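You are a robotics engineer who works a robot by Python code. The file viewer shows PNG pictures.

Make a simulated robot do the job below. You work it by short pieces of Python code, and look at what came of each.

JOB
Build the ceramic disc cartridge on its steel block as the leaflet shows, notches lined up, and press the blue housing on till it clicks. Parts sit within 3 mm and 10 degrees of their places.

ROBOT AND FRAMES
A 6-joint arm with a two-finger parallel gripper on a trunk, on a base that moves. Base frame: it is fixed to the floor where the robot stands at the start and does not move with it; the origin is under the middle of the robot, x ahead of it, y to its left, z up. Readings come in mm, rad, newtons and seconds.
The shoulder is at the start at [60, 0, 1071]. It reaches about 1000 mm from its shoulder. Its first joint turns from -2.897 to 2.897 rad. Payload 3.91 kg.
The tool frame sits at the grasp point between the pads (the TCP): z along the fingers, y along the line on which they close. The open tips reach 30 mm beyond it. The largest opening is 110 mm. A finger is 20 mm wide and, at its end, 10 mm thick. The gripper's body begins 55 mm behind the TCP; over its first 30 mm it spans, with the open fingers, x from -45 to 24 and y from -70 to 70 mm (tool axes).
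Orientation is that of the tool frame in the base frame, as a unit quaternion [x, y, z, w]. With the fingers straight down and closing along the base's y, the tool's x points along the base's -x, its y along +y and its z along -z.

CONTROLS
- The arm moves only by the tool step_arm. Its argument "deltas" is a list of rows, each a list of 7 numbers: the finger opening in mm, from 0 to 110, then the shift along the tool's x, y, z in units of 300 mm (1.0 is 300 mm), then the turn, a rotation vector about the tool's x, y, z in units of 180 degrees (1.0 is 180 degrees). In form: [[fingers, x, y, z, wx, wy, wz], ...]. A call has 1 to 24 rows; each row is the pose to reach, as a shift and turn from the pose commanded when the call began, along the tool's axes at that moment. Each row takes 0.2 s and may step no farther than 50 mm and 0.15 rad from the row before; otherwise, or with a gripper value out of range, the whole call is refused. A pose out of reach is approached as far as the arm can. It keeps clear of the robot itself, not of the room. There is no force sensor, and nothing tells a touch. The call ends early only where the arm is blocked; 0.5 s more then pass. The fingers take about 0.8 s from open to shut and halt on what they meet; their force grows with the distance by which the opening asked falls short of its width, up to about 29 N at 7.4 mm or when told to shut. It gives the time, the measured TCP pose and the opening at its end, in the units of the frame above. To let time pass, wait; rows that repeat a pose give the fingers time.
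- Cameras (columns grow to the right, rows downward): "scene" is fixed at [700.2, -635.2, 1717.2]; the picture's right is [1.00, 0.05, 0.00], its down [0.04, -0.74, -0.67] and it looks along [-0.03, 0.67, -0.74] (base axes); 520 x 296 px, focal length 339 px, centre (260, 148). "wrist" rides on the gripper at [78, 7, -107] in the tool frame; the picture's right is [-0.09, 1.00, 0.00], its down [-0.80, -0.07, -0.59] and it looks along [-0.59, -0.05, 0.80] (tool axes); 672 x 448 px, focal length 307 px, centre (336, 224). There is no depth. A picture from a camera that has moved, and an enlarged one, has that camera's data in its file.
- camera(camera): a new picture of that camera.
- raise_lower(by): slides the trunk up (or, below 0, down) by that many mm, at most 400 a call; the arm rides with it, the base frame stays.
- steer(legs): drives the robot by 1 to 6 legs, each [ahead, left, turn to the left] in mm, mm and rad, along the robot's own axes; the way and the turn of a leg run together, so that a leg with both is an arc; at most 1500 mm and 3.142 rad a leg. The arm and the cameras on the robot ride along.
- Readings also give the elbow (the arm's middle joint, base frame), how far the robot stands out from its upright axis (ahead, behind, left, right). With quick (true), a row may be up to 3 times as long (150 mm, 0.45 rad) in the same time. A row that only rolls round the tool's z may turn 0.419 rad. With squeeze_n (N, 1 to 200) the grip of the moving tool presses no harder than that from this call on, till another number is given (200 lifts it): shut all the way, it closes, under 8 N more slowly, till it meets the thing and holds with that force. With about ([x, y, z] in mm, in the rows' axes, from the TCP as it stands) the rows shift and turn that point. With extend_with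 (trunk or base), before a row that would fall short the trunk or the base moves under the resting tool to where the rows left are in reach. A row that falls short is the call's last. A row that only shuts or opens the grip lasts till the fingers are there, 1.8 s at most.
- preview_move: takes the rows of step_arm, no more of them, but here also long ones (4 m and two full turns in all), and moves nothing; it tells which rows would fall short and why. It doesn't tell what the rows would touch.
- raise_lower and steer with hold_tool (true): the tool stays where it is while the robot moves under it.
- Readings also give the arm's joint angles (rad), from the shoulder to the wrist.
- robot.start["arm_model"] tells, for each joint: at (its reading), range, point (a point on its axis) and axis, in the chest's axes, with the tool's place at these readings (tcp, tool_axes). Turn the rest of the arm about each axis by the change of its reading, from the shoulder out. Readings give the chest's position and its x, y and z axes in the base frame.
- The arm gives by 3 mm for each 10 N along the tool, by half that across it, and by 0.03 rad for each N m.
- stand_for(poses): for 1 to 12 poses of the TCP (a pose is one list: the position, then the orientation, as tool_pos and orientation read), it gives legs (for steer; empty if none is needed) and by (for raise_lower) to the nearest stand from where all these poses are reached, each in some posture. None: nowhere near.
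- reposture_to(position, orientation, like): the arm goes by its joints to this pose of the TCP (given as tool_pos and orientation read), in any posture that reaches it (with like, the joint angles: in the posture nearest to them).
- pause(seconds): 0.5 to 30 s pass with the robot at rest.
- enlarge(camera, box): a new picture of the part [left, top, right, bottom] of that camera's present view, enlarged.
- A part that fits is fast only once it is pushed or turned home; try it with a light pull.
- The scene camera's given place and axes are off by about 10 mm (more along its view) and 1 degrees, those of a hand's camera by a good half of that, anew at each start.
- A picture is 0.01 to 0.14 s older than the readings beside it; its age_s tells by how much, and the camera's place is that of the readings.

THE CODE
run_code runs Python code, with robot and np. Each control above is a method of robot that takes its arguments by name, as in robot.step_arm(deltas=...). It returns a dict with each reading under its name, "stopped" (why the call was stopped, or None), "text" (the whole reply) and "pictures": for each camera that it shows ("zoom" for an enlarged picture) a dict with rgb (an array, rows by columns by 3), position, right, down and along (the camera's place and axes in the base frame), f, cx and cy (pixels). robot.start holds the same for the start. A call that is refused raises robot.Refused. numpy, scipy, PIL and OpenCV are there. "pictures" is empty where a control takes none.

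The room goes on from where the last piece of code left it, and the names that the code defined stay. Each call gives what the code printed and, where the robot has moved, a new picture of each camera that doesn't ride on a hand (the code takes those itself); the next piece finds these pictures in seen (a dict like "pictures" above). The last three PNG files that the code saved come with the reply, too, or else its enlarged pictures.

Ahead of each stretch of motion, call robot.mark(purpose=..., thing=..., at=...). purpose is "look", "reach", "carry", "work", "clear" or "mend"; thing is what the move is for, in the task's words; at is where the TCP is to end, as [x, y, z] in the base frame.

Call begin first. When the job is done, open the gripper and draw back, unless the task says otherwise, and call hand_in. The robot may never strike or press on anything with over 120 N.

Request:
begin()

```text
The code runs in /workdir/runs/start0.
time_s: 0.0
tool_pos: [161.7, 436.4, 1125.5]
orientation: [0.0, 1.0, -0.001, 0.0]
width: 109.8
joint angles: [-1.487, 0.386, 0.0, 1.496, 0.0, 1.262, 1.487]
elbow: [72.9, 114.3, 1487.6]
trunk travel left (down, up): [-486.0, 54.0]
robot x, y, heading: [0.2, 4.6, 0.002]
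stands out: [280.0, 280.0, 508.0, 280.0]
chest position: [-1.4, 0.6, 1070.1]
chest axes: [[1.0, 0.0, 0.0003], [0.0, 1.0, -0.0013], [-0.0003, 0.0013, 1.0]]
at 0 s; pictures: scene
```

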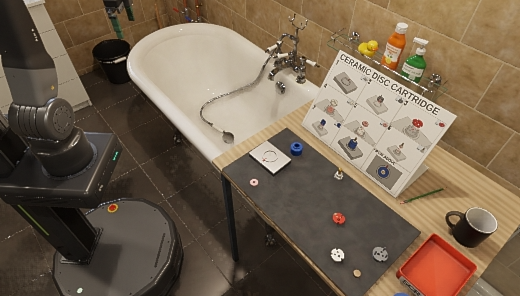

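```python
print(robot.start.keys())
for k,v in robot.start.items():
    if k not in ('pictures',): print(k, v)
r=robot.enlarge(camera="scene", box=[295,45,465,205])
p=r['pictures']['zoom']; print({k:v for k,v in p.items() if k!='rgb'}, p['rgb'].shape)
r=robot.enlarge(camera="scene", box=[235,125,365,205])
r=robot.enlarge(camera="scene", box=[305,195,415,290])
```

```text
dict_keys(['stopped', 'text', 'time_s', 'tool_pos', 'orientation', 'width', 'joint angles', 'elbow', 'trunk travel left (down, up)', 'robot x, y, heading', 'stands out', 'chest position', 'chest axes', 'pictures', 'arm_model'])
stopped None
text time_s: 0.0
tool_pos: [161.7, 436.4, 1125.5]
orientation: [0.0, 1.0, -0.001, 0.0]
width: 109.8
joint angles: [-1.487, 0.386, 0.0, 1.496, 0.0, 1.262, 1.487]
elbow: [72.9, 114.3, 1487.6]
trunk travel left (down, up): [-486.0, 54.0]
robot x, y, heading: [0.2, 4.6, 0.002]
stands out: [280.0, 280.0, 508.0, 280.0]
chest position: [-1.4, 0.6, 1070.1]
chest axes: [[1.0, 0.0, 0.0003], [0.0, 1.0, -0.0013], [-0.0003, 0.0013, 1.0]]
time_s 0.0
tool_pos [161.7, 436.4, 1125.5]
orientation [0.0, 1.0, -0.001, 0.0]
width 109.8
joint angles [-1.487, 0.386, 0.0, 1.496, 0.0, 1.262, 1.487]
elbow [72.9, 114.3, 1487.6]
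trunk travel left (down, up) [-486.0, 54.0]
robot x, y, heading [0.2, 4.6, 0.002]
stands out [280.0, 280.0, 508.0, 280.0]
chest position [-1.4, 0.6, 1070.1]
chest axes [[1.0, 0.0, 0.0003], [0.0, 1.0, -0.0013], [-0.0003, 0.0013, 1.0]]
arm_model {'at': [-1.48772, 0.38485, 0.0, 1.49505, 0.0, 1.26135, 1.48772], 'range': [[-2.86234, 2.86234], [-1.46608, 2.05949], [0.0, 0.0], [0.03491, 2.6529], [-2.86234, 2.86234], [-2.00713, 2.00713], [-3.00197, 3.00197]], 'point': [[60.3, -1.2, -179.9], [60.3, -1.4, 0.1], [64.4, 46.7, 119.7], [70.0, 112.8, 417.6], [77.8, 207.1, 335.0], [162.0, 434.1, 260.8], [162.0, 434.3, 190.8]], 'axis': [[-0.0003, 0.0013, -1.0], [-0.9966, 0.0829, 0.0004], [0.0, 0.0, 0.0], [-0.9966, 0.0829, 0.0004], [0.0789, 0.9497, -0.3031], [-0.9966, 0.0829, 0.0004], [-0.0003, 0.0016, -1.0]], 'slides': [False, False, False, False, False, False, False], 'tcp': [162.0, 434.5, 55.8], 'tool_axes': [[-1.0, 0.0, 0.0003], [0.0, 1.0, 0.0016], [-0.0003, 0.0016, -1.0]]}
{'position': array([ 700.2, -635.2, 1717.2]), 'right': array([0.9988, 0.0482, 0.    ]), 'down': array([ 0.0357, -0.74  , -0.6717]), 'along': array([-0.0324,  0.6709, -0.7408]), 'f': 627.1, 'cx': 39.0, 'cy': 190.6, 'age_s': 0.082} (296, 520, 3)
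at 0 s; pictures: 002_zoom.png, 003_zoom.png, 004_zoom.png
```

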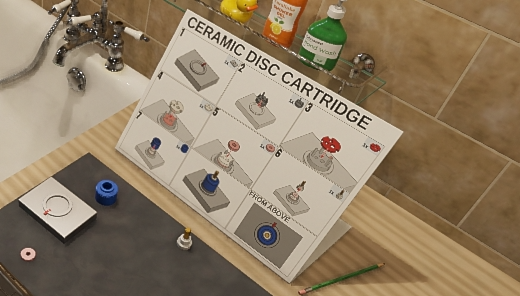

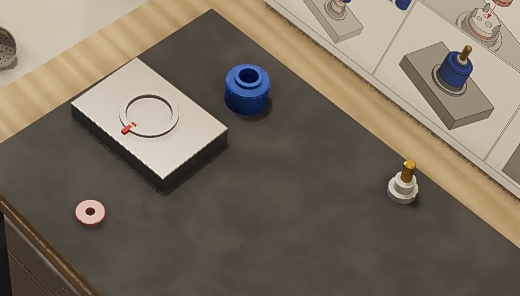

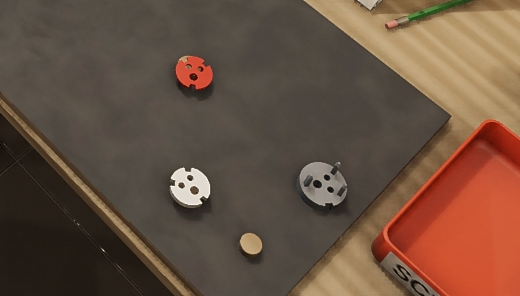

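```python
from PIL import Image
import cv2
def zoom(cam, box, name=None, scale=2):
    r=robot.enlarge(camera=cam, box=box)
    p=r['pictures']['zoom']
    if name:
        im=Image.fromarray(p['rgb'].astype(np.uint8))
        im=im.resize((im.width*scale, im.height*scale), Image.BICUBIC); im.save(name)
    return p
a=zoom("scene",[320,60,400,110],'a.png')
b=zoom("scene",[370,95,450,145],'b.png')
c=zoom("scene",[300,95,380,145],'c.png')
```

```text
at 0 s; pictures: a.png, b.png, c.png
```

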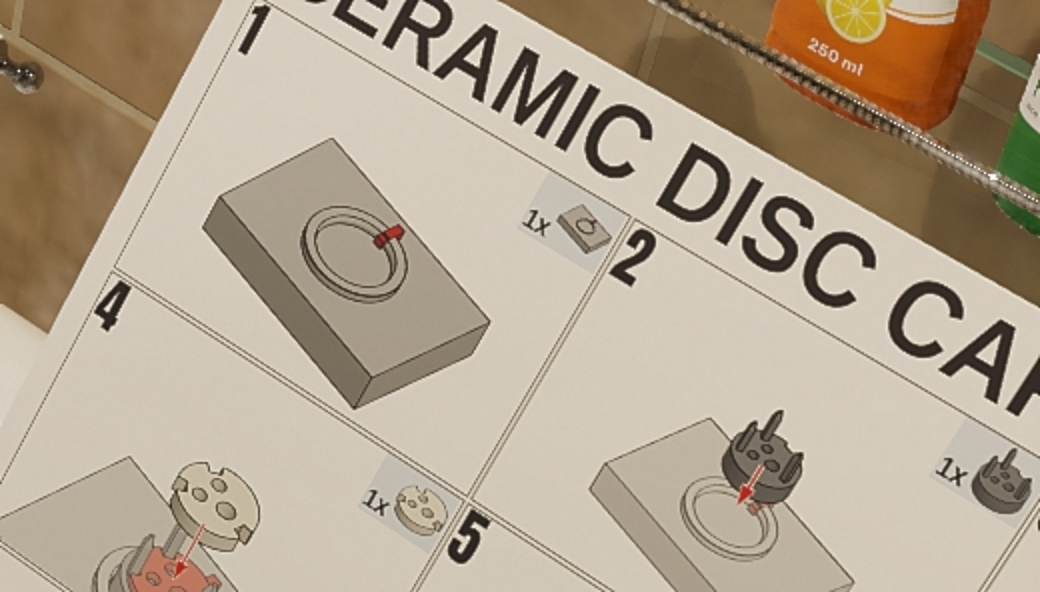

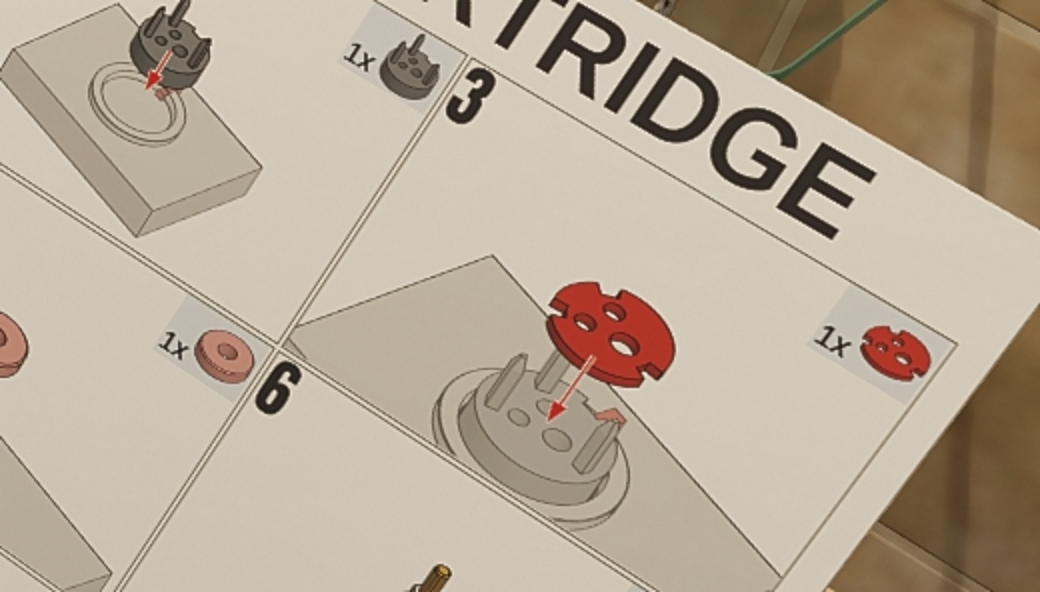

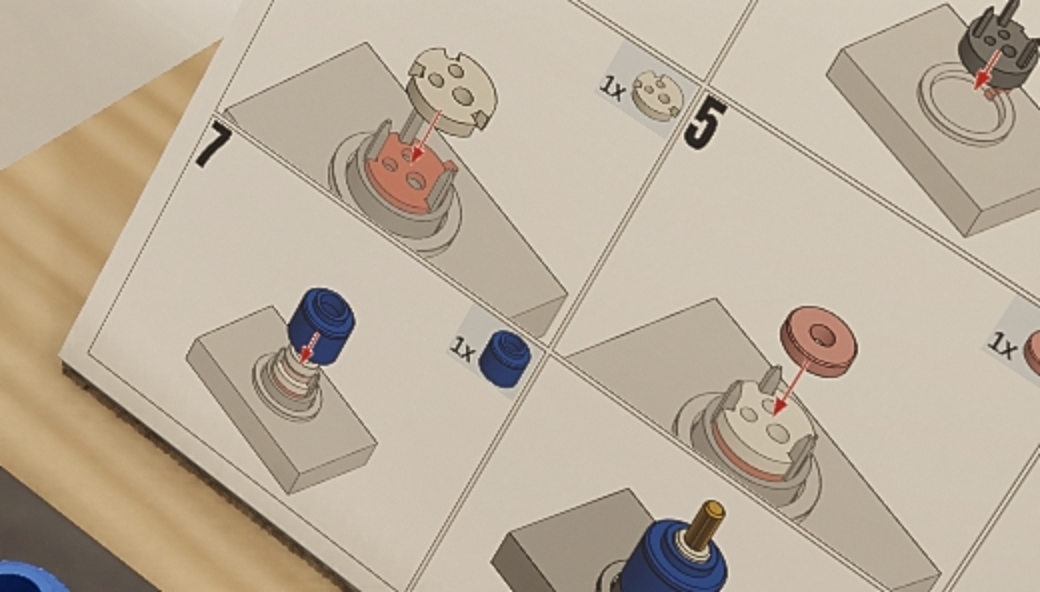

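```python
a=zoom("scene",[365,130,435,175],'a.png')
b=zoom("scene",[330,130,410,195],'b.png')
c=zoom("scene",[360,150,410,195],'c.png')
```

```text
at 0 s; pictures: a.png, b.png, c.png
```

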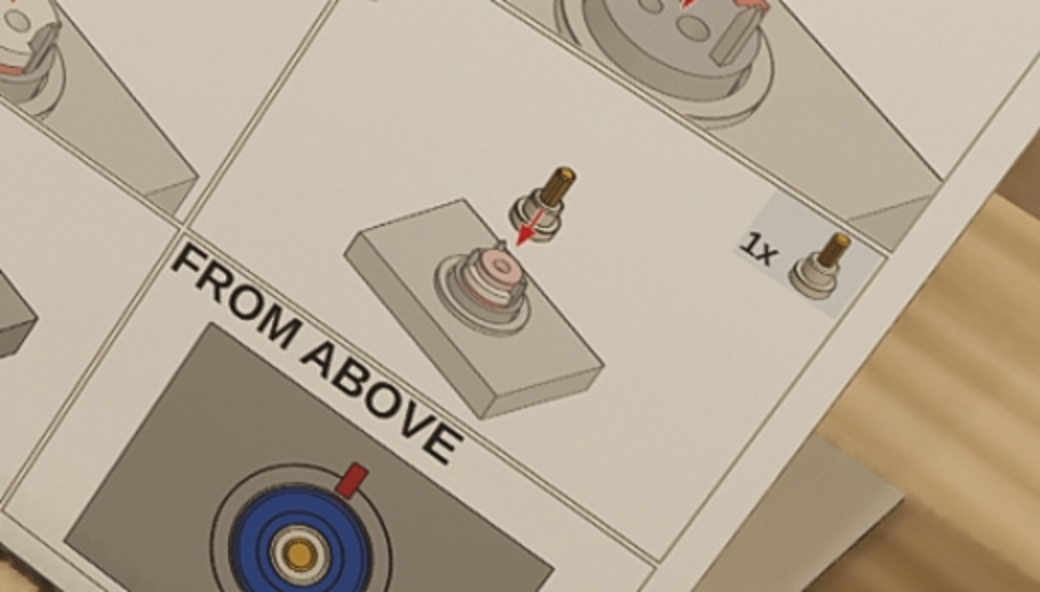

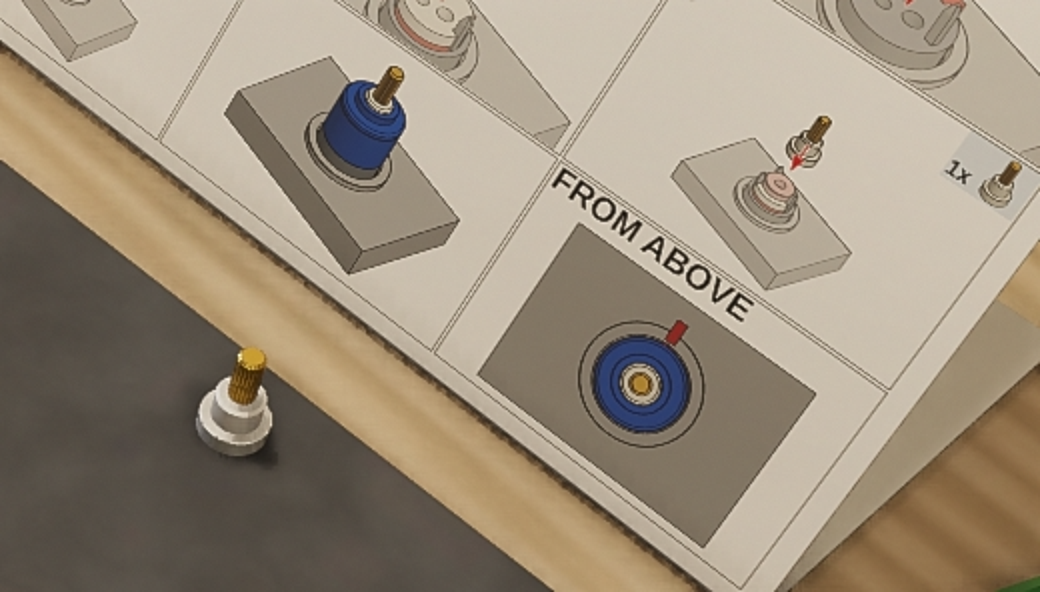

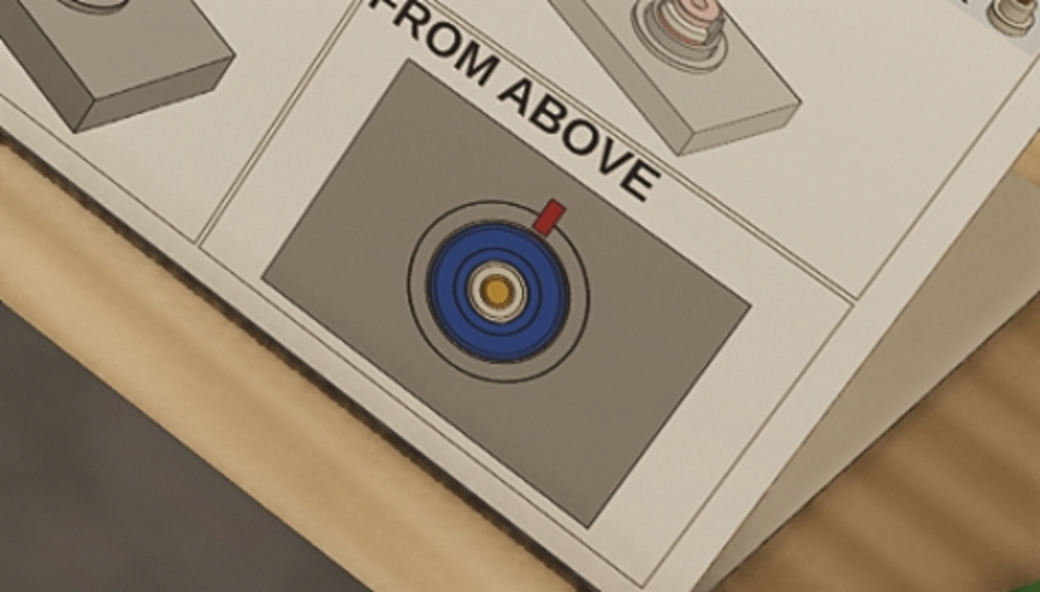

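```python
a=zoom("scene",[245,135,310,180],'a.png')
b=zoom("scene",[320,240,400,285],'b.png')
c=zoom("scene",[315,165,375,230],'c.png')
```

```text
at 0 s; pictures: a.png, b.png, c.png
```

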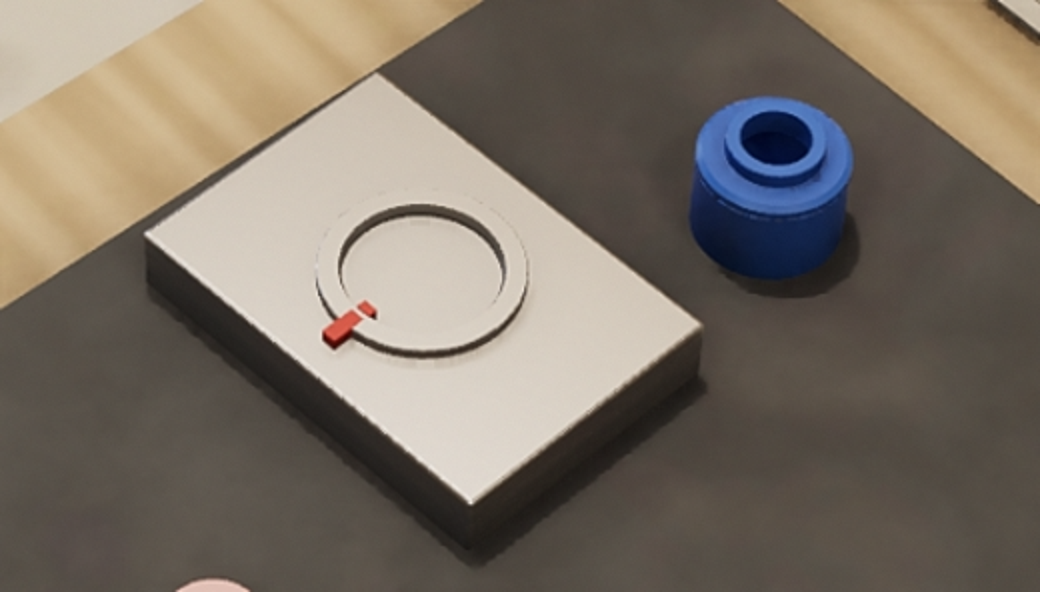

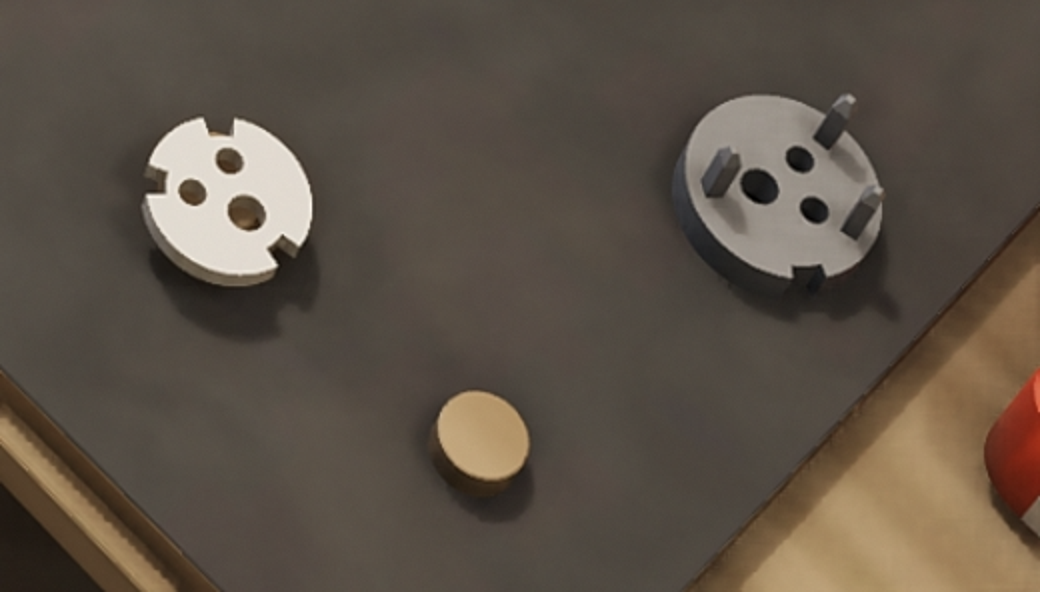

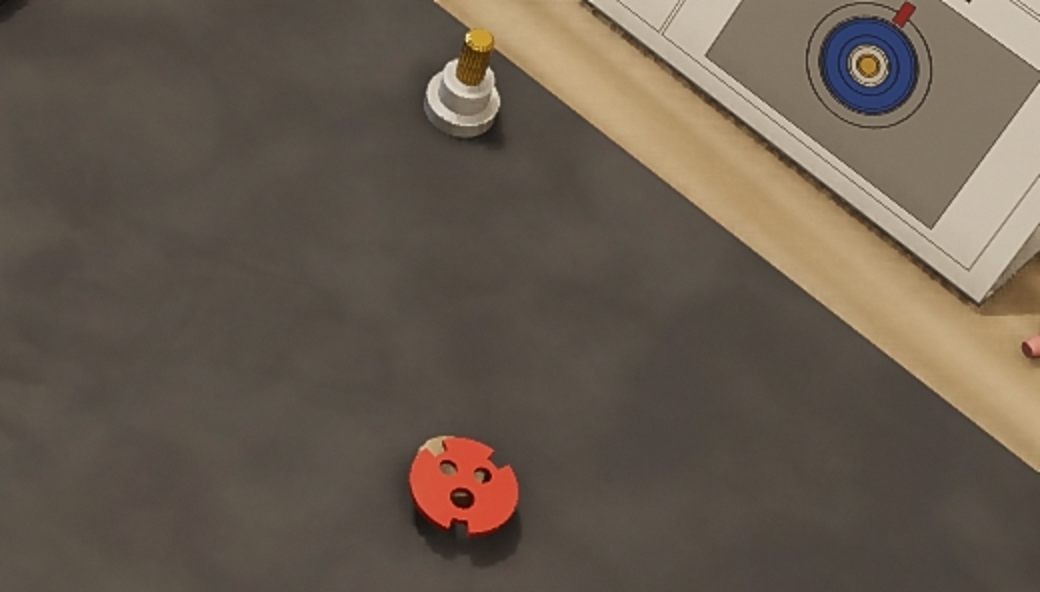

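```python
a=zoom("scene",[235,170,275,195],'a.png')
b=zoom("scene",[322,207,357,231],'b.png')
c=zoom("scene",[362,242,400,267],'c.png')
```

```text
at 0 s; pictures: a.png, b.png, c.png
```

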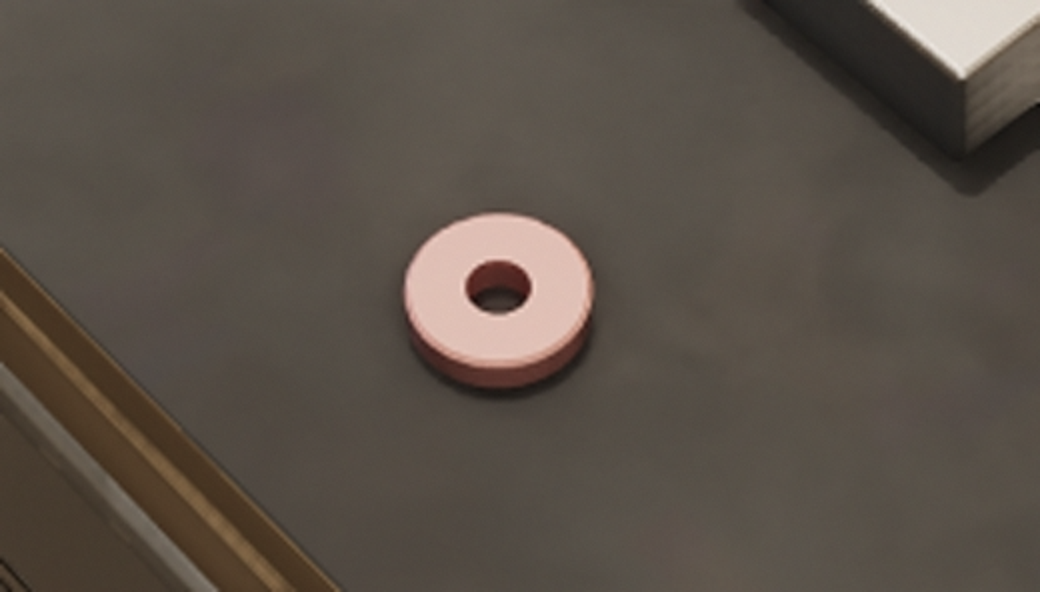

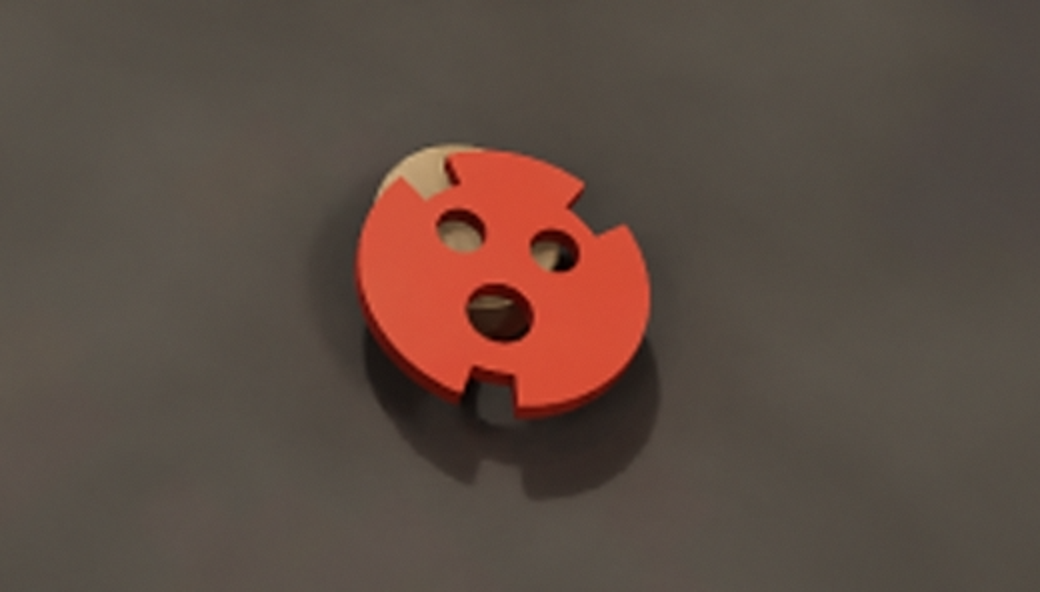

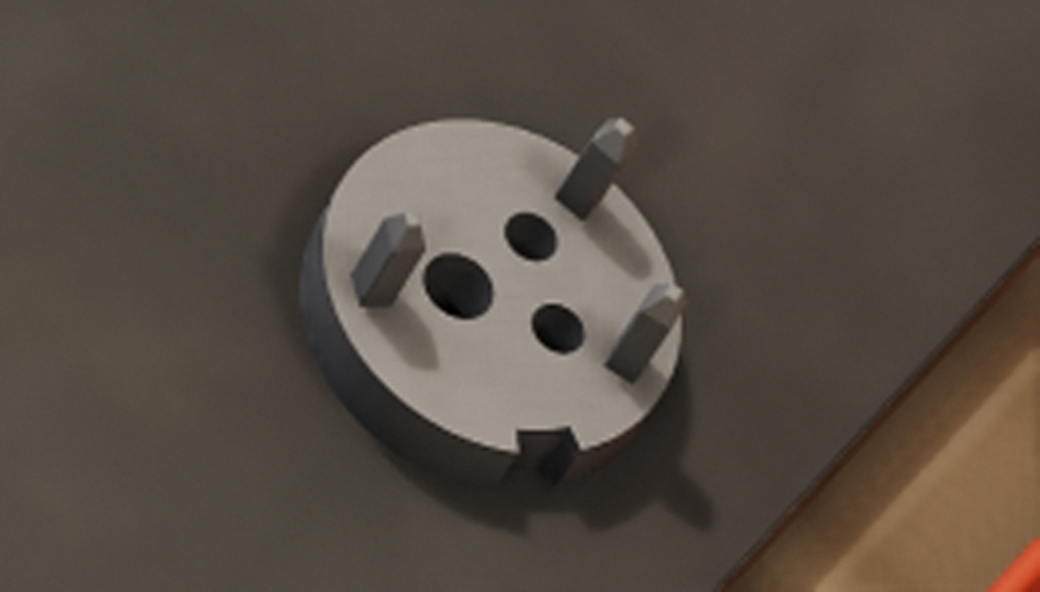

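```python
r=robot.camera(camera="wrist"); p=r['pictures']['wrist']; Image.fromarray(p['rgb']).save('a.png'); print({k:v for k,v in p.items() if k!='rgb'})
b=zoom("scene",[366,90,396,112],'b.png')
c=zoom("scene",[400,114,432,141],'c.png')
```

```text
{'position': array([  84.2,  445.1, 1233.1]), 'right': array([ 0.088 ,  0.9961, -0.0011]), 'down': array([ 0.8008, -0.0701,  0.5949]), 'along': array([ 0.5924, -0.0532, -0.8038]), 'f': 307.4, 'cx': 336.0, 'cy': 224.0, 'age_s': 0.084}
at 0 s; pictures: a.png, b.png, c.png
```

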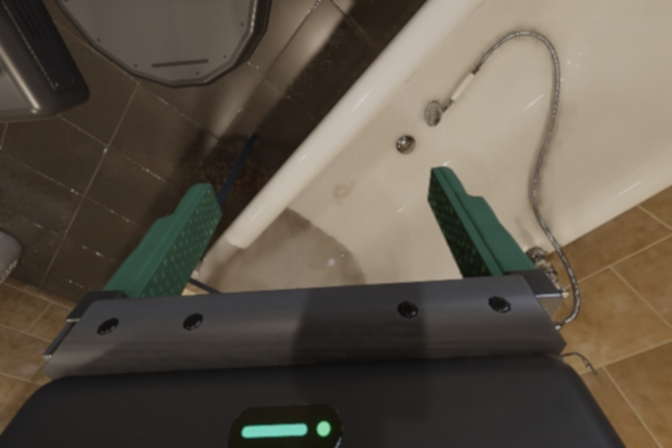

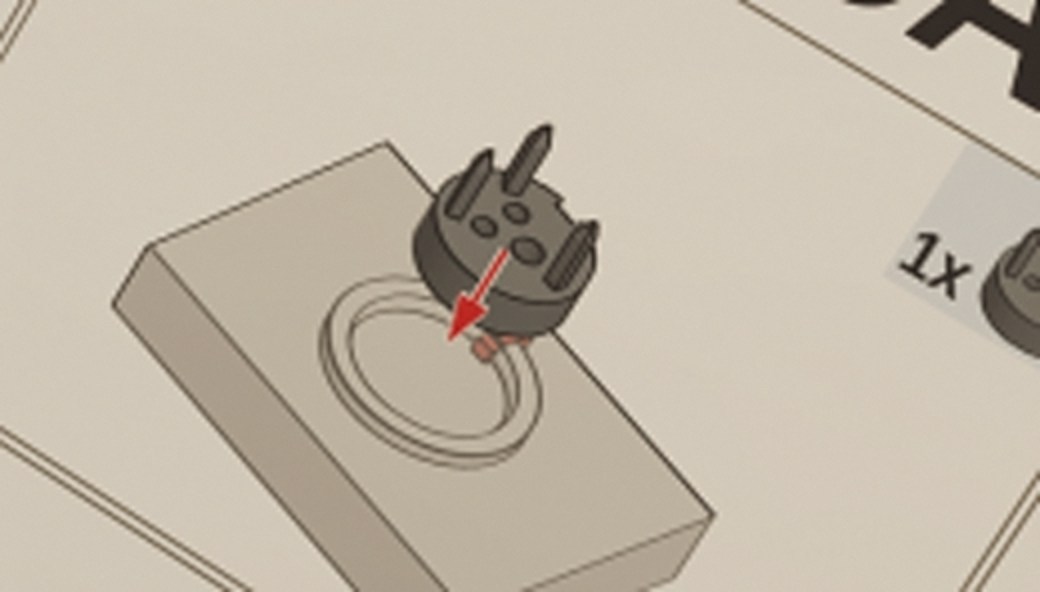

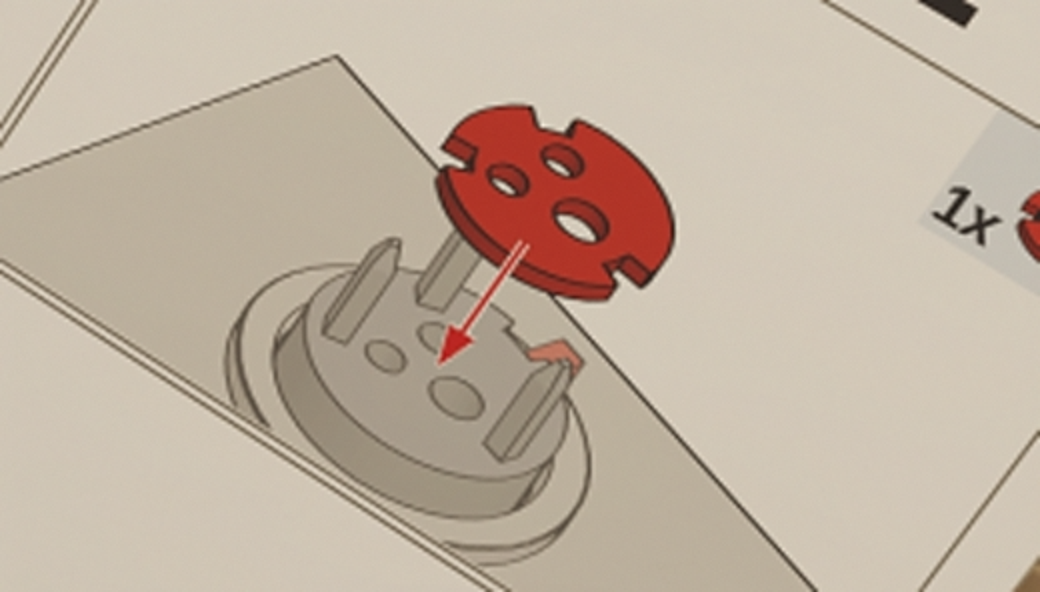

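```python
a=zoom("scene",[200,150,280,275],'a.png')
b=zoom("scene",[325,160,355,185],'b.png')
c=zoom("scene",[338,108,374,138],'c.png')
S=robot.start['pictures']['scene']
def ray(p,u,v):
    d=np.array(p['along'])+np.array(p['right'])*(u-p['cx'])/p['f']+np.array(p['down'])*(v-p['cy'])/p['f']
    return np.array(p['position'],float), d
def onz(p,u,v,z):
    o,d=ray(p,u,v); return o+d*(z-o[2])/d[2]
def proj(p,X):
    X=np.asarray(X,float)-np.array(p['position'])
    zc=X@np.array(p['along'])
    return np.stack([p['cx']+p['f']*(X@np.array(p['right']))/zc, p['cy']+p['f']*(X@np.array(p['down']))/zc],-1)
print({k:v for k,v in S.items() if k!='rgb'})
print({k:v for k,v in a.items() if k!='rgb'})
```

```text
{'position': array([ 700.2, -635.2, 1717.2]), 'right': array([0.9988, 0.0482, 0.    ]), 'down': array([ 0.0357, -0.74  , -0.6717]), 'along': array([-0.0324,  0.6709, -0.7408]), 'f': 339.0, 'cx': 260.0, 'cy': 148.0, 'age_s': 0.082}
{'position': array([ 700.2, -635.2, 1717.2]), 'right': array([0.9988, 0.0482, 0.    ]), 'down': array([ 0.0357, -0.74  , -0.6717]), 'along': array([-0.0324,  0.6709, -0.7408]), 'f': 802.7, 'cx': 307.4, 'cy': -4.7, 'age_s': 0.082}
at 0 s; pictures: a.png, b.png, c.png
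```

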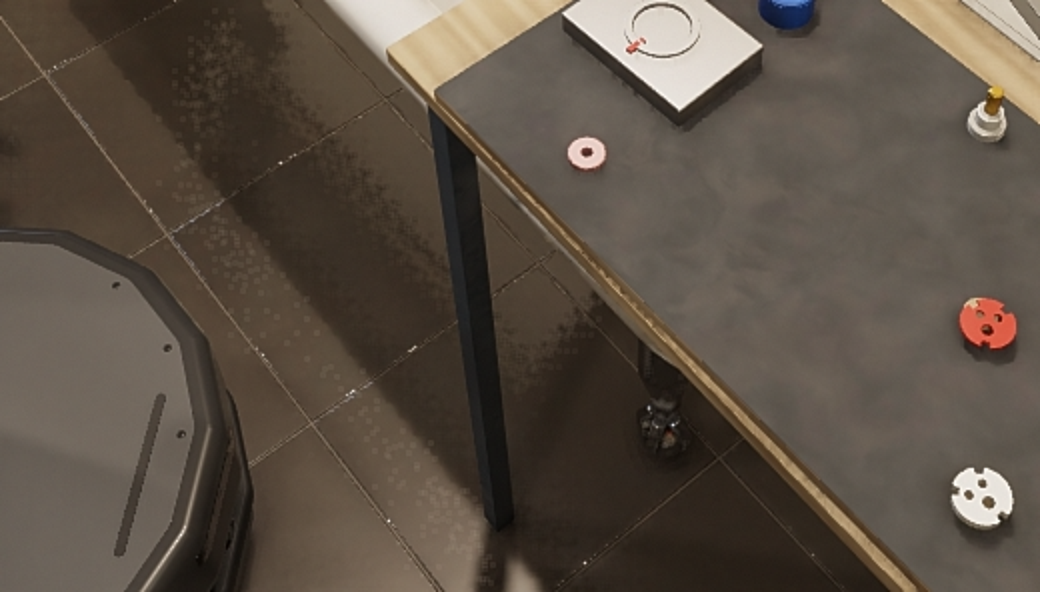

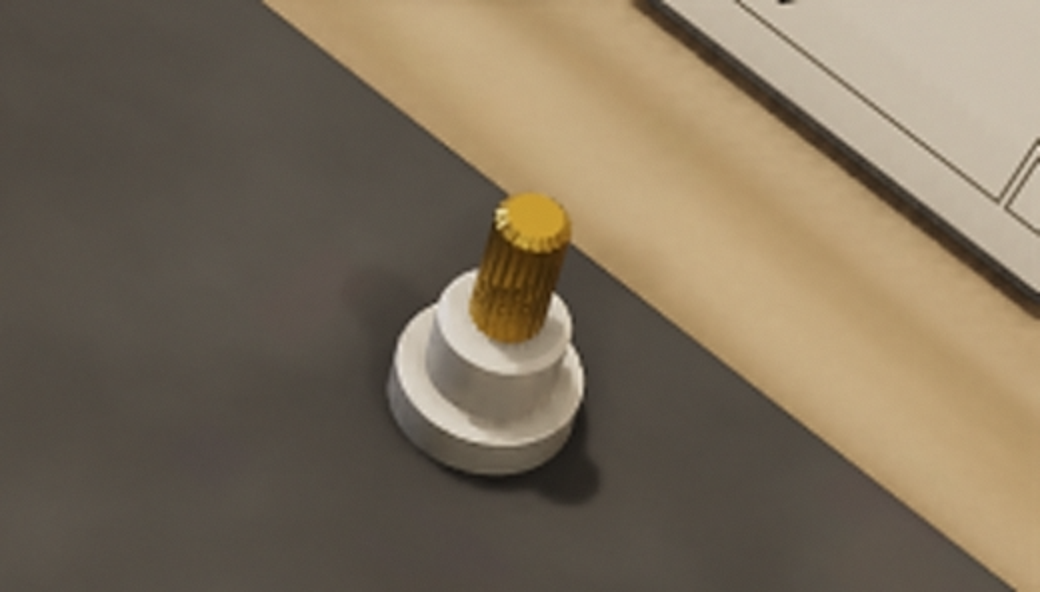

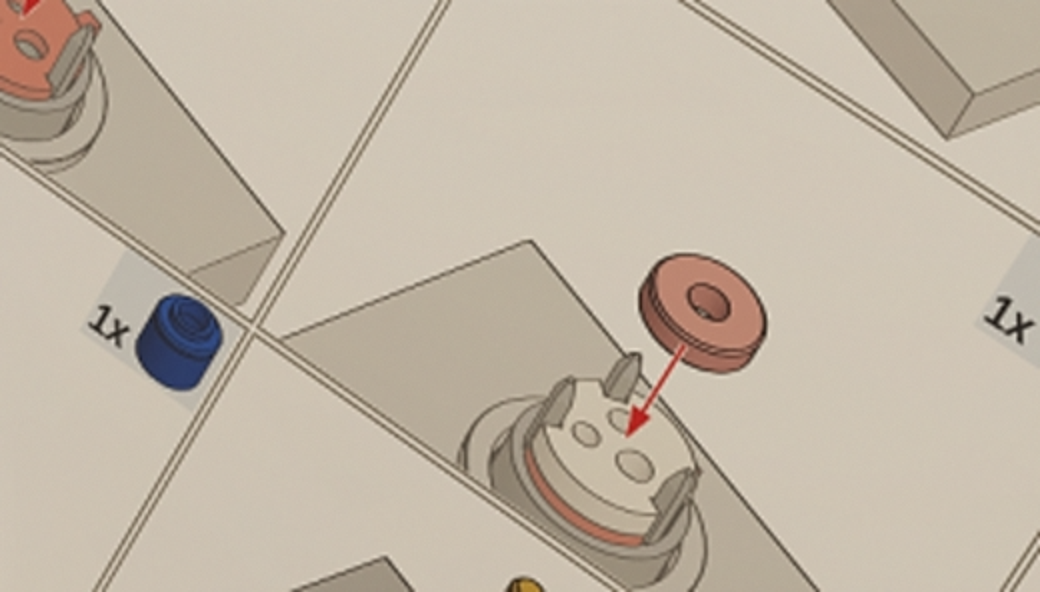

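```python
F=onz(a,499/2,530/2,0); print('leg foot near corner',F, onz(a,485/2,516/2,0), onz(a,513/2,519/2,0))
for z in (700,750,800,850,900):
    print(z,'corner',onz(a,388/2,48/2,z).round(), 'edge2',onz(a,925/2,590/2,z).round(), 'leg proj',(proj(a,[F[0],F[1],z-25])*2).round())
for z in (750,800,850):
    print(z,{n:onz(S,*uv,z)[:2].round().tolist() for n,uv in dict(block=(270,158),blue=(296,151),pink=(254,183),stem=(339,176),red=(339,219),white=(337,256),base=(380,255),puck=(357,274)).items()})
```

```text
leg foot near corner [535.93949468 108.88385045   0.        ] [518.81134909 124.20532068   0.        ] [550.26655105 122.24643218   0.        ]
700 corner [471. 213. 700.] edge2 [ 879. -221.  700.] leg proj [454. 171.]
750 corner [482. 171. 750.] edge2 [ 870. -241.  750.] leg proj [449. 133.]
800 corner [494. 129. 800.] edge2 [ 861. -262.  800.] leg proj [444.  93.]
850 corner [505.  88. 850.] edge2 [ 852. -282.  850.] leg proj [438.  50.]
900 corner [516.  46. 900.] edge2 [ 844. -302.  900.] leg proj [432.   4.]
750 {'block': [698.0, 192.0], 'blue': [796.0, 232.0], 'pink': [645.0, 74.0], 'stem': [947.0, 119.0], 'red': [928.0, -57.0], 'white': [909.0, -183.0], 'base': [1038.0, -174.0], 'puck': [961.0, -235.0]}
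800 {'block': [698.0, 149.0], 'blue': [791.0, 187.0], 'pink': [648.0, 37.0], 'stem': [934.0, 80.0], 'red': [916.0, -87.0], 'white': [898.0, -207.0], 'base': [1020.0, -198.0], 'puck': [947.0, -256.0]}
850 {'block': [698.0, 106.0], 'blue': [786.0, 142.0], 'pink': [651.0, 0.0], 'stem': [922.0, 41.0], 'red': [905.0, -117.0], 'white': [887.0, -230.0], 'base': [1003.0, -222.0], 'puck': [934.0, -277.0]}
at 0 s; pictures: none, as the robot has not moved
```

```python
from scipy.spatial.transform import Rotation as Rot
fa=zoom("wrist",[150,160,262,235],'a.png',2)
fb=zoom("wrist",[400,150,512,225],'b.png',2)
W0=robot.camera(camera="wrist")['pictures']['wrist']
print({k:v for k,v in fa.items() if k!='rgb'}, fa['rgb'].shape)
print({k:v for k,v in fb.items() if k!='rgb'})
R0=Rot.from_quat(robot.start['orientation']).as_matrix(); P0=np.array(robot.start['tool_pos'])
print(R0.T@(W0['position']-P0), R0.T@W0['right'],R0.T@W0['down'],R0.T@W0['along'])
for sy in (-1,1):
  for x in (-10,10):
    for y in (54.9,64.9):
        X=P0+R0@np.array([x,sy*y,30]); print(x,sy*y,proj(W0,X).round(1),(2*proj(fa if sy<0 else fb,X)).round())
r=robot.camera(camera="wrist"); print(r['text']); print(r['tool_pos'], r['orientation'], r['width'])
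```

```text
{'position': array([  84.2,  445.1, 1233.1]), 'right': array([ 0.088 ,  0.9961, -0.0011]), 'down': array([ 0.8008, -0.0701,  0.5949]), 'along': array([ 0.5924, -0.0532, -0.8038]), 'f': 1836.3, 'cx': 1112.5, 'cy': 382.3, 'age_s': 0.084} (448, 672, 3)
{'position': array([  84.2,  445.1, 1233.1]), 'right': array([ 0.088 ,  0.9961, -0.0011]), 'down': array([ 0.8008, -0.0701,  0.5949]), 'along': array([ 0.5924, -0.0532, -0.8038]), 'f': 1836.3, 'cx': -380.8, 'cy': 442.0, 'age_s': 0.084}
[  77.5           8.48478282 -107.61718478] [-8.80000000e-02  9.96100208e-01 -8.92200208e-04] [-0.8008     -0.07128966 -0.59475861] [-0.5924     -0.0515923   0.80390479]
-10 -54.9 [232.9 210.5] [994. 604.]
-10 -64.9 [214.9 211.9] [778. 620.]
10 -54.9 [221.5 177.5] [857. 209.]
10 -64.9 [202.1 179.1] [625. 228.]
-10 54.9 [439.3 195. ] [473. 538.]
-10 64.9 [458.9 193.6] [706. 520.]
10 54.9 [443.9 159.5] [528. 113.]
10 64.9 [465.1 157.8] [780.  93.]
taken
Traceback (most recent call last):
  File "code9", line 13, in <module>
    r=robot.camera(camera="wrist"); print(r['text']); print(r['tool_pos'], r['orientation'], r['width'])
                                                            ~^^^^^^^^^^^^
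KeyError: 'tool_pos'
at 0 s; pictures: a.png, b.png
```

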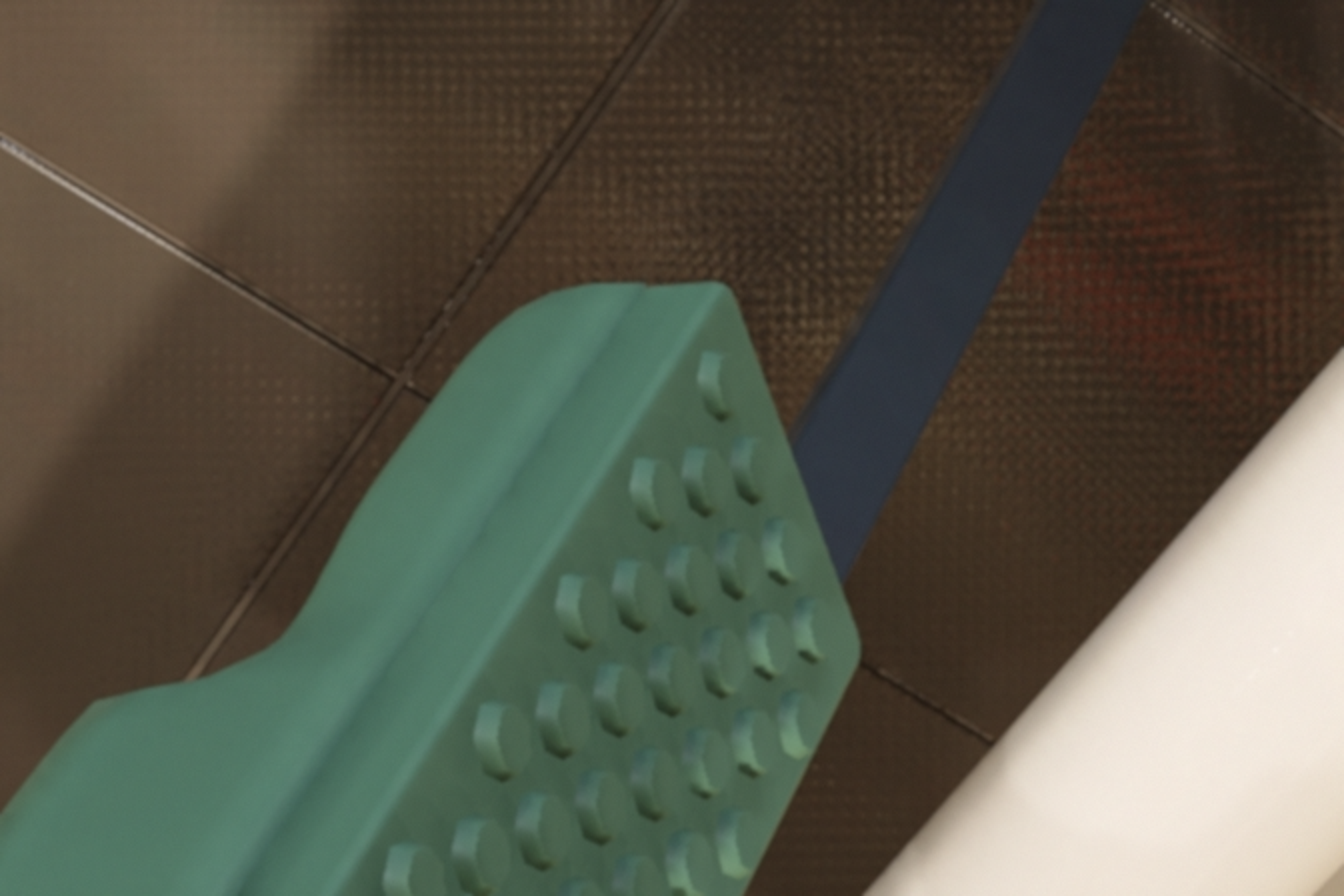

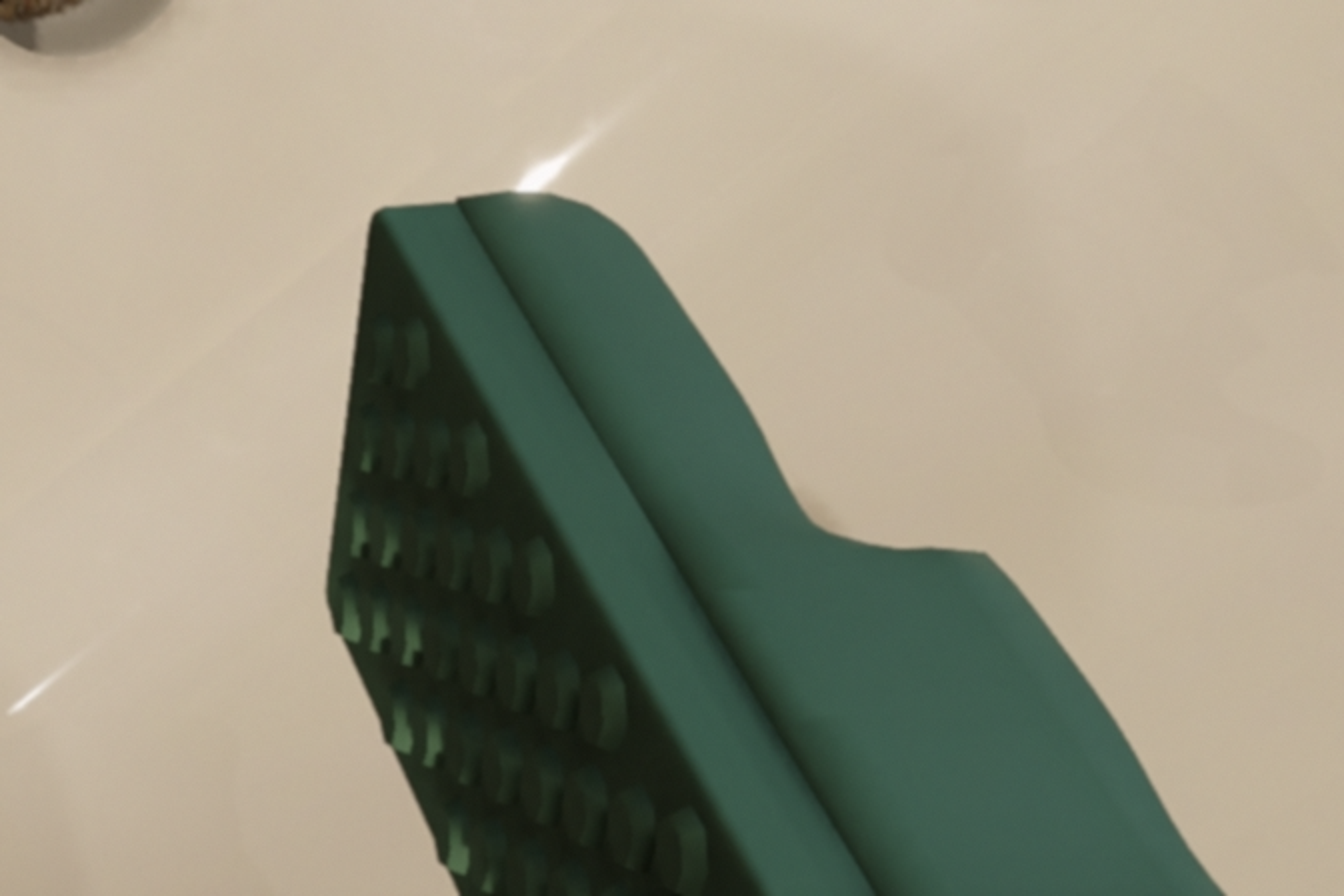

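```python
def rectify(p,cx,cy,z,half=40,ppm=8):
    n=int(2*half*ppm)
    xs=cx+(np.arange(n)-n/2+0.5)/ppm; ys=cy-(np.arange(n)-n/2+0.5)/ppm
    X,Y=np.meshgrid(xs,ys); uv=proj(p,np.stack([X,Y,np.full_like(X,z)],-1))
    return cv2.remap(p['rgb'].astype(np.uint8),(uv[...,0]-0.5).astype(np.float32),(uv[...,1]-0.5).astype(np.float32),cv2.INTER_CUBIC)
def szoom(u,v,h=24):
    return zoom("scene",[int(u-43),int(v-24),int(u+43),int(v+25)])
SZ={n:szoom(*uv) for n,uv in dict(block=(270,158),blue=(296,151),pink=(254,183),stem=(339,176),red=(339,219),white=(337,256),base=(380,255),puck=(357,271)).items()}
uvs=dict(block=(271.5,155.5),red=(339,218.5),white=(337.5,255.5),base=(380.3,254.3))
zs=dict(block=825,red=815,white=817,base=812)
ims=[]
for n in uvs:
    c=onz(S,*uvs[n],zs[n]); print(n,c.round(1), SZ[n]['f'])
    ims.append(rectify(SZ[n],c[0],c[1],zs[n],40,7))
Image.fromarray(np.vstack([np.hstack(ims[:2]),np.hstack(ims[2:])])).save('a.png')
```

```text
block [702.9 139.5 825. ] 2047.7
red [913.1 -93.9 815. ] 2047.7
white [ 895.8 -213.1  817. ] 2047.7
base [1017.2 -201.4  812. ] 2047.7
at 0 s; pictures: a.png
```

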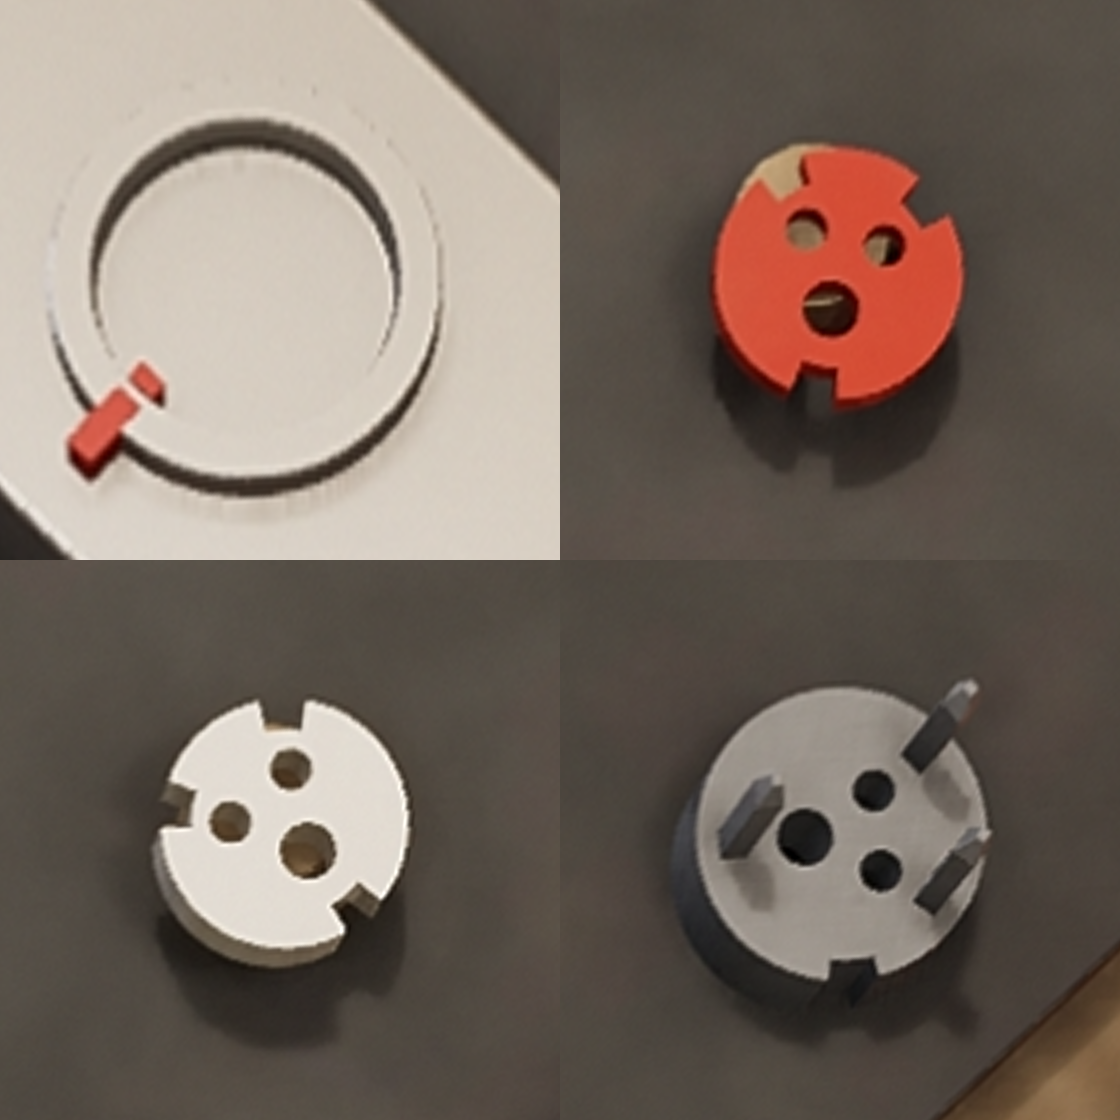

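```python
def Rpsi(deg):
    a=np.radians(deg); c,s=np.cos(a),np.sin(a)
    return np.array([[-c,-s,0],[-s,c,0],[0,0,-1.]]).T
def show(r):
    print({k:r[k] for k in ('stopped','time_s','tool_pos','orientation','width','joint angles','robot x, y, heading','chest position') if k in r})
robot.mark(purpose="reach", thing="grey base of the cartridge", at=[432,246,1125])
r=robot.steer(legs=[[270,-190,0]])
show(r); print(r['text'])
last=r
```

```text
{'stopped': None, 'time_s': 2.3, 'tool_pos': [436.3, 245.6, 1125.8], 'orientation': [0.002, 1.0, 0.0, 0.001], 'width': 109.8, 'joint angles': [-1.487, 0.387, 0.0, 1.494, 0.0, 1.262, 1.487], 'robot x, y, heading': [274.0, -188.1, -0.005], 'chest position': [273.6, -190.6, 1071.5]}
time_s: 2.3
tool_pos: [436.3, 245.6, 1125.8]
orientation: [0.002, 1.0, 0.0, 0.001]
width: 109.8
joint angles: [-1.487, 0.387, 0.0, 1.494, 0.0, 1.262, 1.487]
elbow: [342.4, -76.7, 1490.7]
trunk travel left (down, up): [-486.0, 54.0]
robot x, y, heading: [274.0, -188.1, -0.005]
stands out: [280.0, 280.0, 508.0, 280.0]
chest position: [273.6, -190.6, 1071.5]
chest axes: [[1.0, -0.0054, 0.0007], [0.0054, 1.0, -0.0016], [-0.0007, 0.0016, 1.0]]
at 2 s; pictures: scene
```

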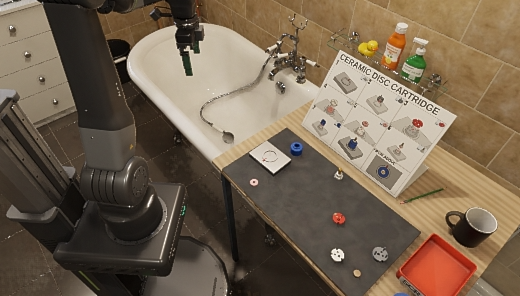

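```python
CMD={'p':np.array(last['tool_pos'],float),'R':Rot.from_quat(last['orientation']).as_matrix(),'w':110.0}
LOG=[]
def psi_of(R): return np.degrees(np.arctan2(-R[1,0],-R[0,0]))
CMD['psi']=psi_of(CMD['R'])
def rows_from(poses):
    rows=[]
    for p,R,w in poses:
        d=CMD['R'].T@(np.array(p)-CMD['p'])/300
        rv=Rot.from_matrix(CMD['R'].T@R).as_rotvec()/np.pi
        rows.append([float(np.clip(w,0,110)),*map(float,d),*map(float,rv)])
    return rows
def run(poses,psis=None,**kw):
    global last
    i=0
    while i<len(poses):
        ch=poses[i:i+24]
        r=robot.step_arm(deltas=rows_from(ch),**kw); last=r
        CMD['p'],CMD['R'],CMD['w']=np.array(ch[-1][0],float),ch[-1][1],ch[-1][2]
        CMD['psi']=psis[i+len(ch)-1] if psis is not None else psi_of(CMD['R'])
        if r['stopped']: print('STOPPED',r['stopped'],r['text']); break
        i+=24
    Rm=Rot.from_quat(r['orientation']).as_matrix()
    print('t',r['time_s'],'cmd',CMD['p'].round(1),round(CMD['psi'],1),'| meas-cmd',(np.array(r['tool_pos'])-CMD['p']).round(1),'rot(deg,base)',np.degrees(Rot.from_matrix(Rm@CMD['R'].T).as_rotvec()).round(2),'w',r['width'],'j',r['joint angles'])
    LOG.append((CMD['p'].copy(),CMD['R'].copy(),r))
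    return r
def plan(wps,vmax=42,wmax=0.135,blend=25,acc=0.34):
    # wps: [(pos,psi,width)], from the commanded pose; corners rounded, eased at both ends
    Q=[np.r_[CMD['p'],CMD['psi'],CMD['w']]]+[np.r_[np.array(p,float),a,w] for p,a,w in wps]
    pts=[Q[0]]
    for k in range(1,len(Q)-1):
        la=np.linalg.norm((Q[k]-Q[k-1])[:3]); lb=np.linalg.norm((Q[k+1]-Q[k])[:3])
        A=Q[k]+(Q[k-1]-Q[k])*min(0.5,blend/max(la,1e-6)); B=Q[k]+(Q[k+1]-Q[k])*min(0.5,blend/max(lb,1e-6))
        for t in np.linspace(0,1,12): pts.append((1-t)**2*A+2*t*(1-t)*Q[k]+t*t*B)
    pts.append(Q[-1]); pts=np.array(pts); d=np.diff(pts,axis=0)
    c=np.maximum(np.linalg.norm(d[:,:3],axis=1)/vmax,np.abs(np.radians(d[:,3]))/wmax)+1e-9
    s=np.r_[0,np.cumsum(c)]; L=s[-1]
    n=1
    while True:
        v=np.array([min(1,acc*(i+1),acc*(n-i)) for i in range(n)])
        if v.sum()>=L: break
        n+=1
    ss=np.cumsum(v)/v.sum()*L
    q=np.stack([np.interp(ss,s,pts[:,j]) for j in range(5)],1)
    return [(x[:3],Rpsi(x[3]),x[4]) for x in q],list(q[:,3])
def go(wps,**kw):
    pk={k:kw.pop(k) for k in list(kw) if k in('vmax','wmax','blend','acc')}
    poses,psis=plan(wps,**pk); return run(poses,psis,**kw)
VIEWS={}
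def wview(name,save=None):
    p=robot.camera(camera="wrist")['pictures']['wrist']
    VIEWS[name]={'full':p,'r':last,'cmd':(CMD['p'].copy(),CMD['R'].copy()),'z':{}}
    if save: Image.fromarray(p['rgb']).resize((1344,896),Image.BICUBIC).save(save)
    return p
def wzoom(name,key,u,v,w=112,save=None):
    h=int(round(w*2/3)); l=int(np.clip(u-w/2,0,672-w)); t=int(np.clip(v-h/2,0,448-h))
    p=zoom("wrist",[l,t,l+w,t+h],save); VIEWS[name]['z'][key]=p; return p
sg0=zoom("scene",[150,35,236,84],'b.png'); sg0_r=last
robot.mark(purpose="reach", thing="grey base of the cartridge", at=[650,75,975])
r=go([([650,75,975],40,90)])
print(r['pictures'].keys())
p=wview('v1','a.png')
Rm=Rot.from_quat(r['orientation']).as_matrix(); print(Rm.T@(p['position']-np.array(r['tool_pos'])))
```

```text
t 5.4 cmd [650.  75. 975.] 40.0 | meas-cmd [ 2.7 -0.4 -1.4] rot(deg,base) [-0.25  0.03 -0.23] w 89.8 j [-0.859, 0.552, 0.0, 1.778, -0.003, 0.813, 0.161]
dict_keys([])
[  78.58391631    8.05849931 -107.27109902]
at 5 s; pictures: scene, b.png, a.png
```

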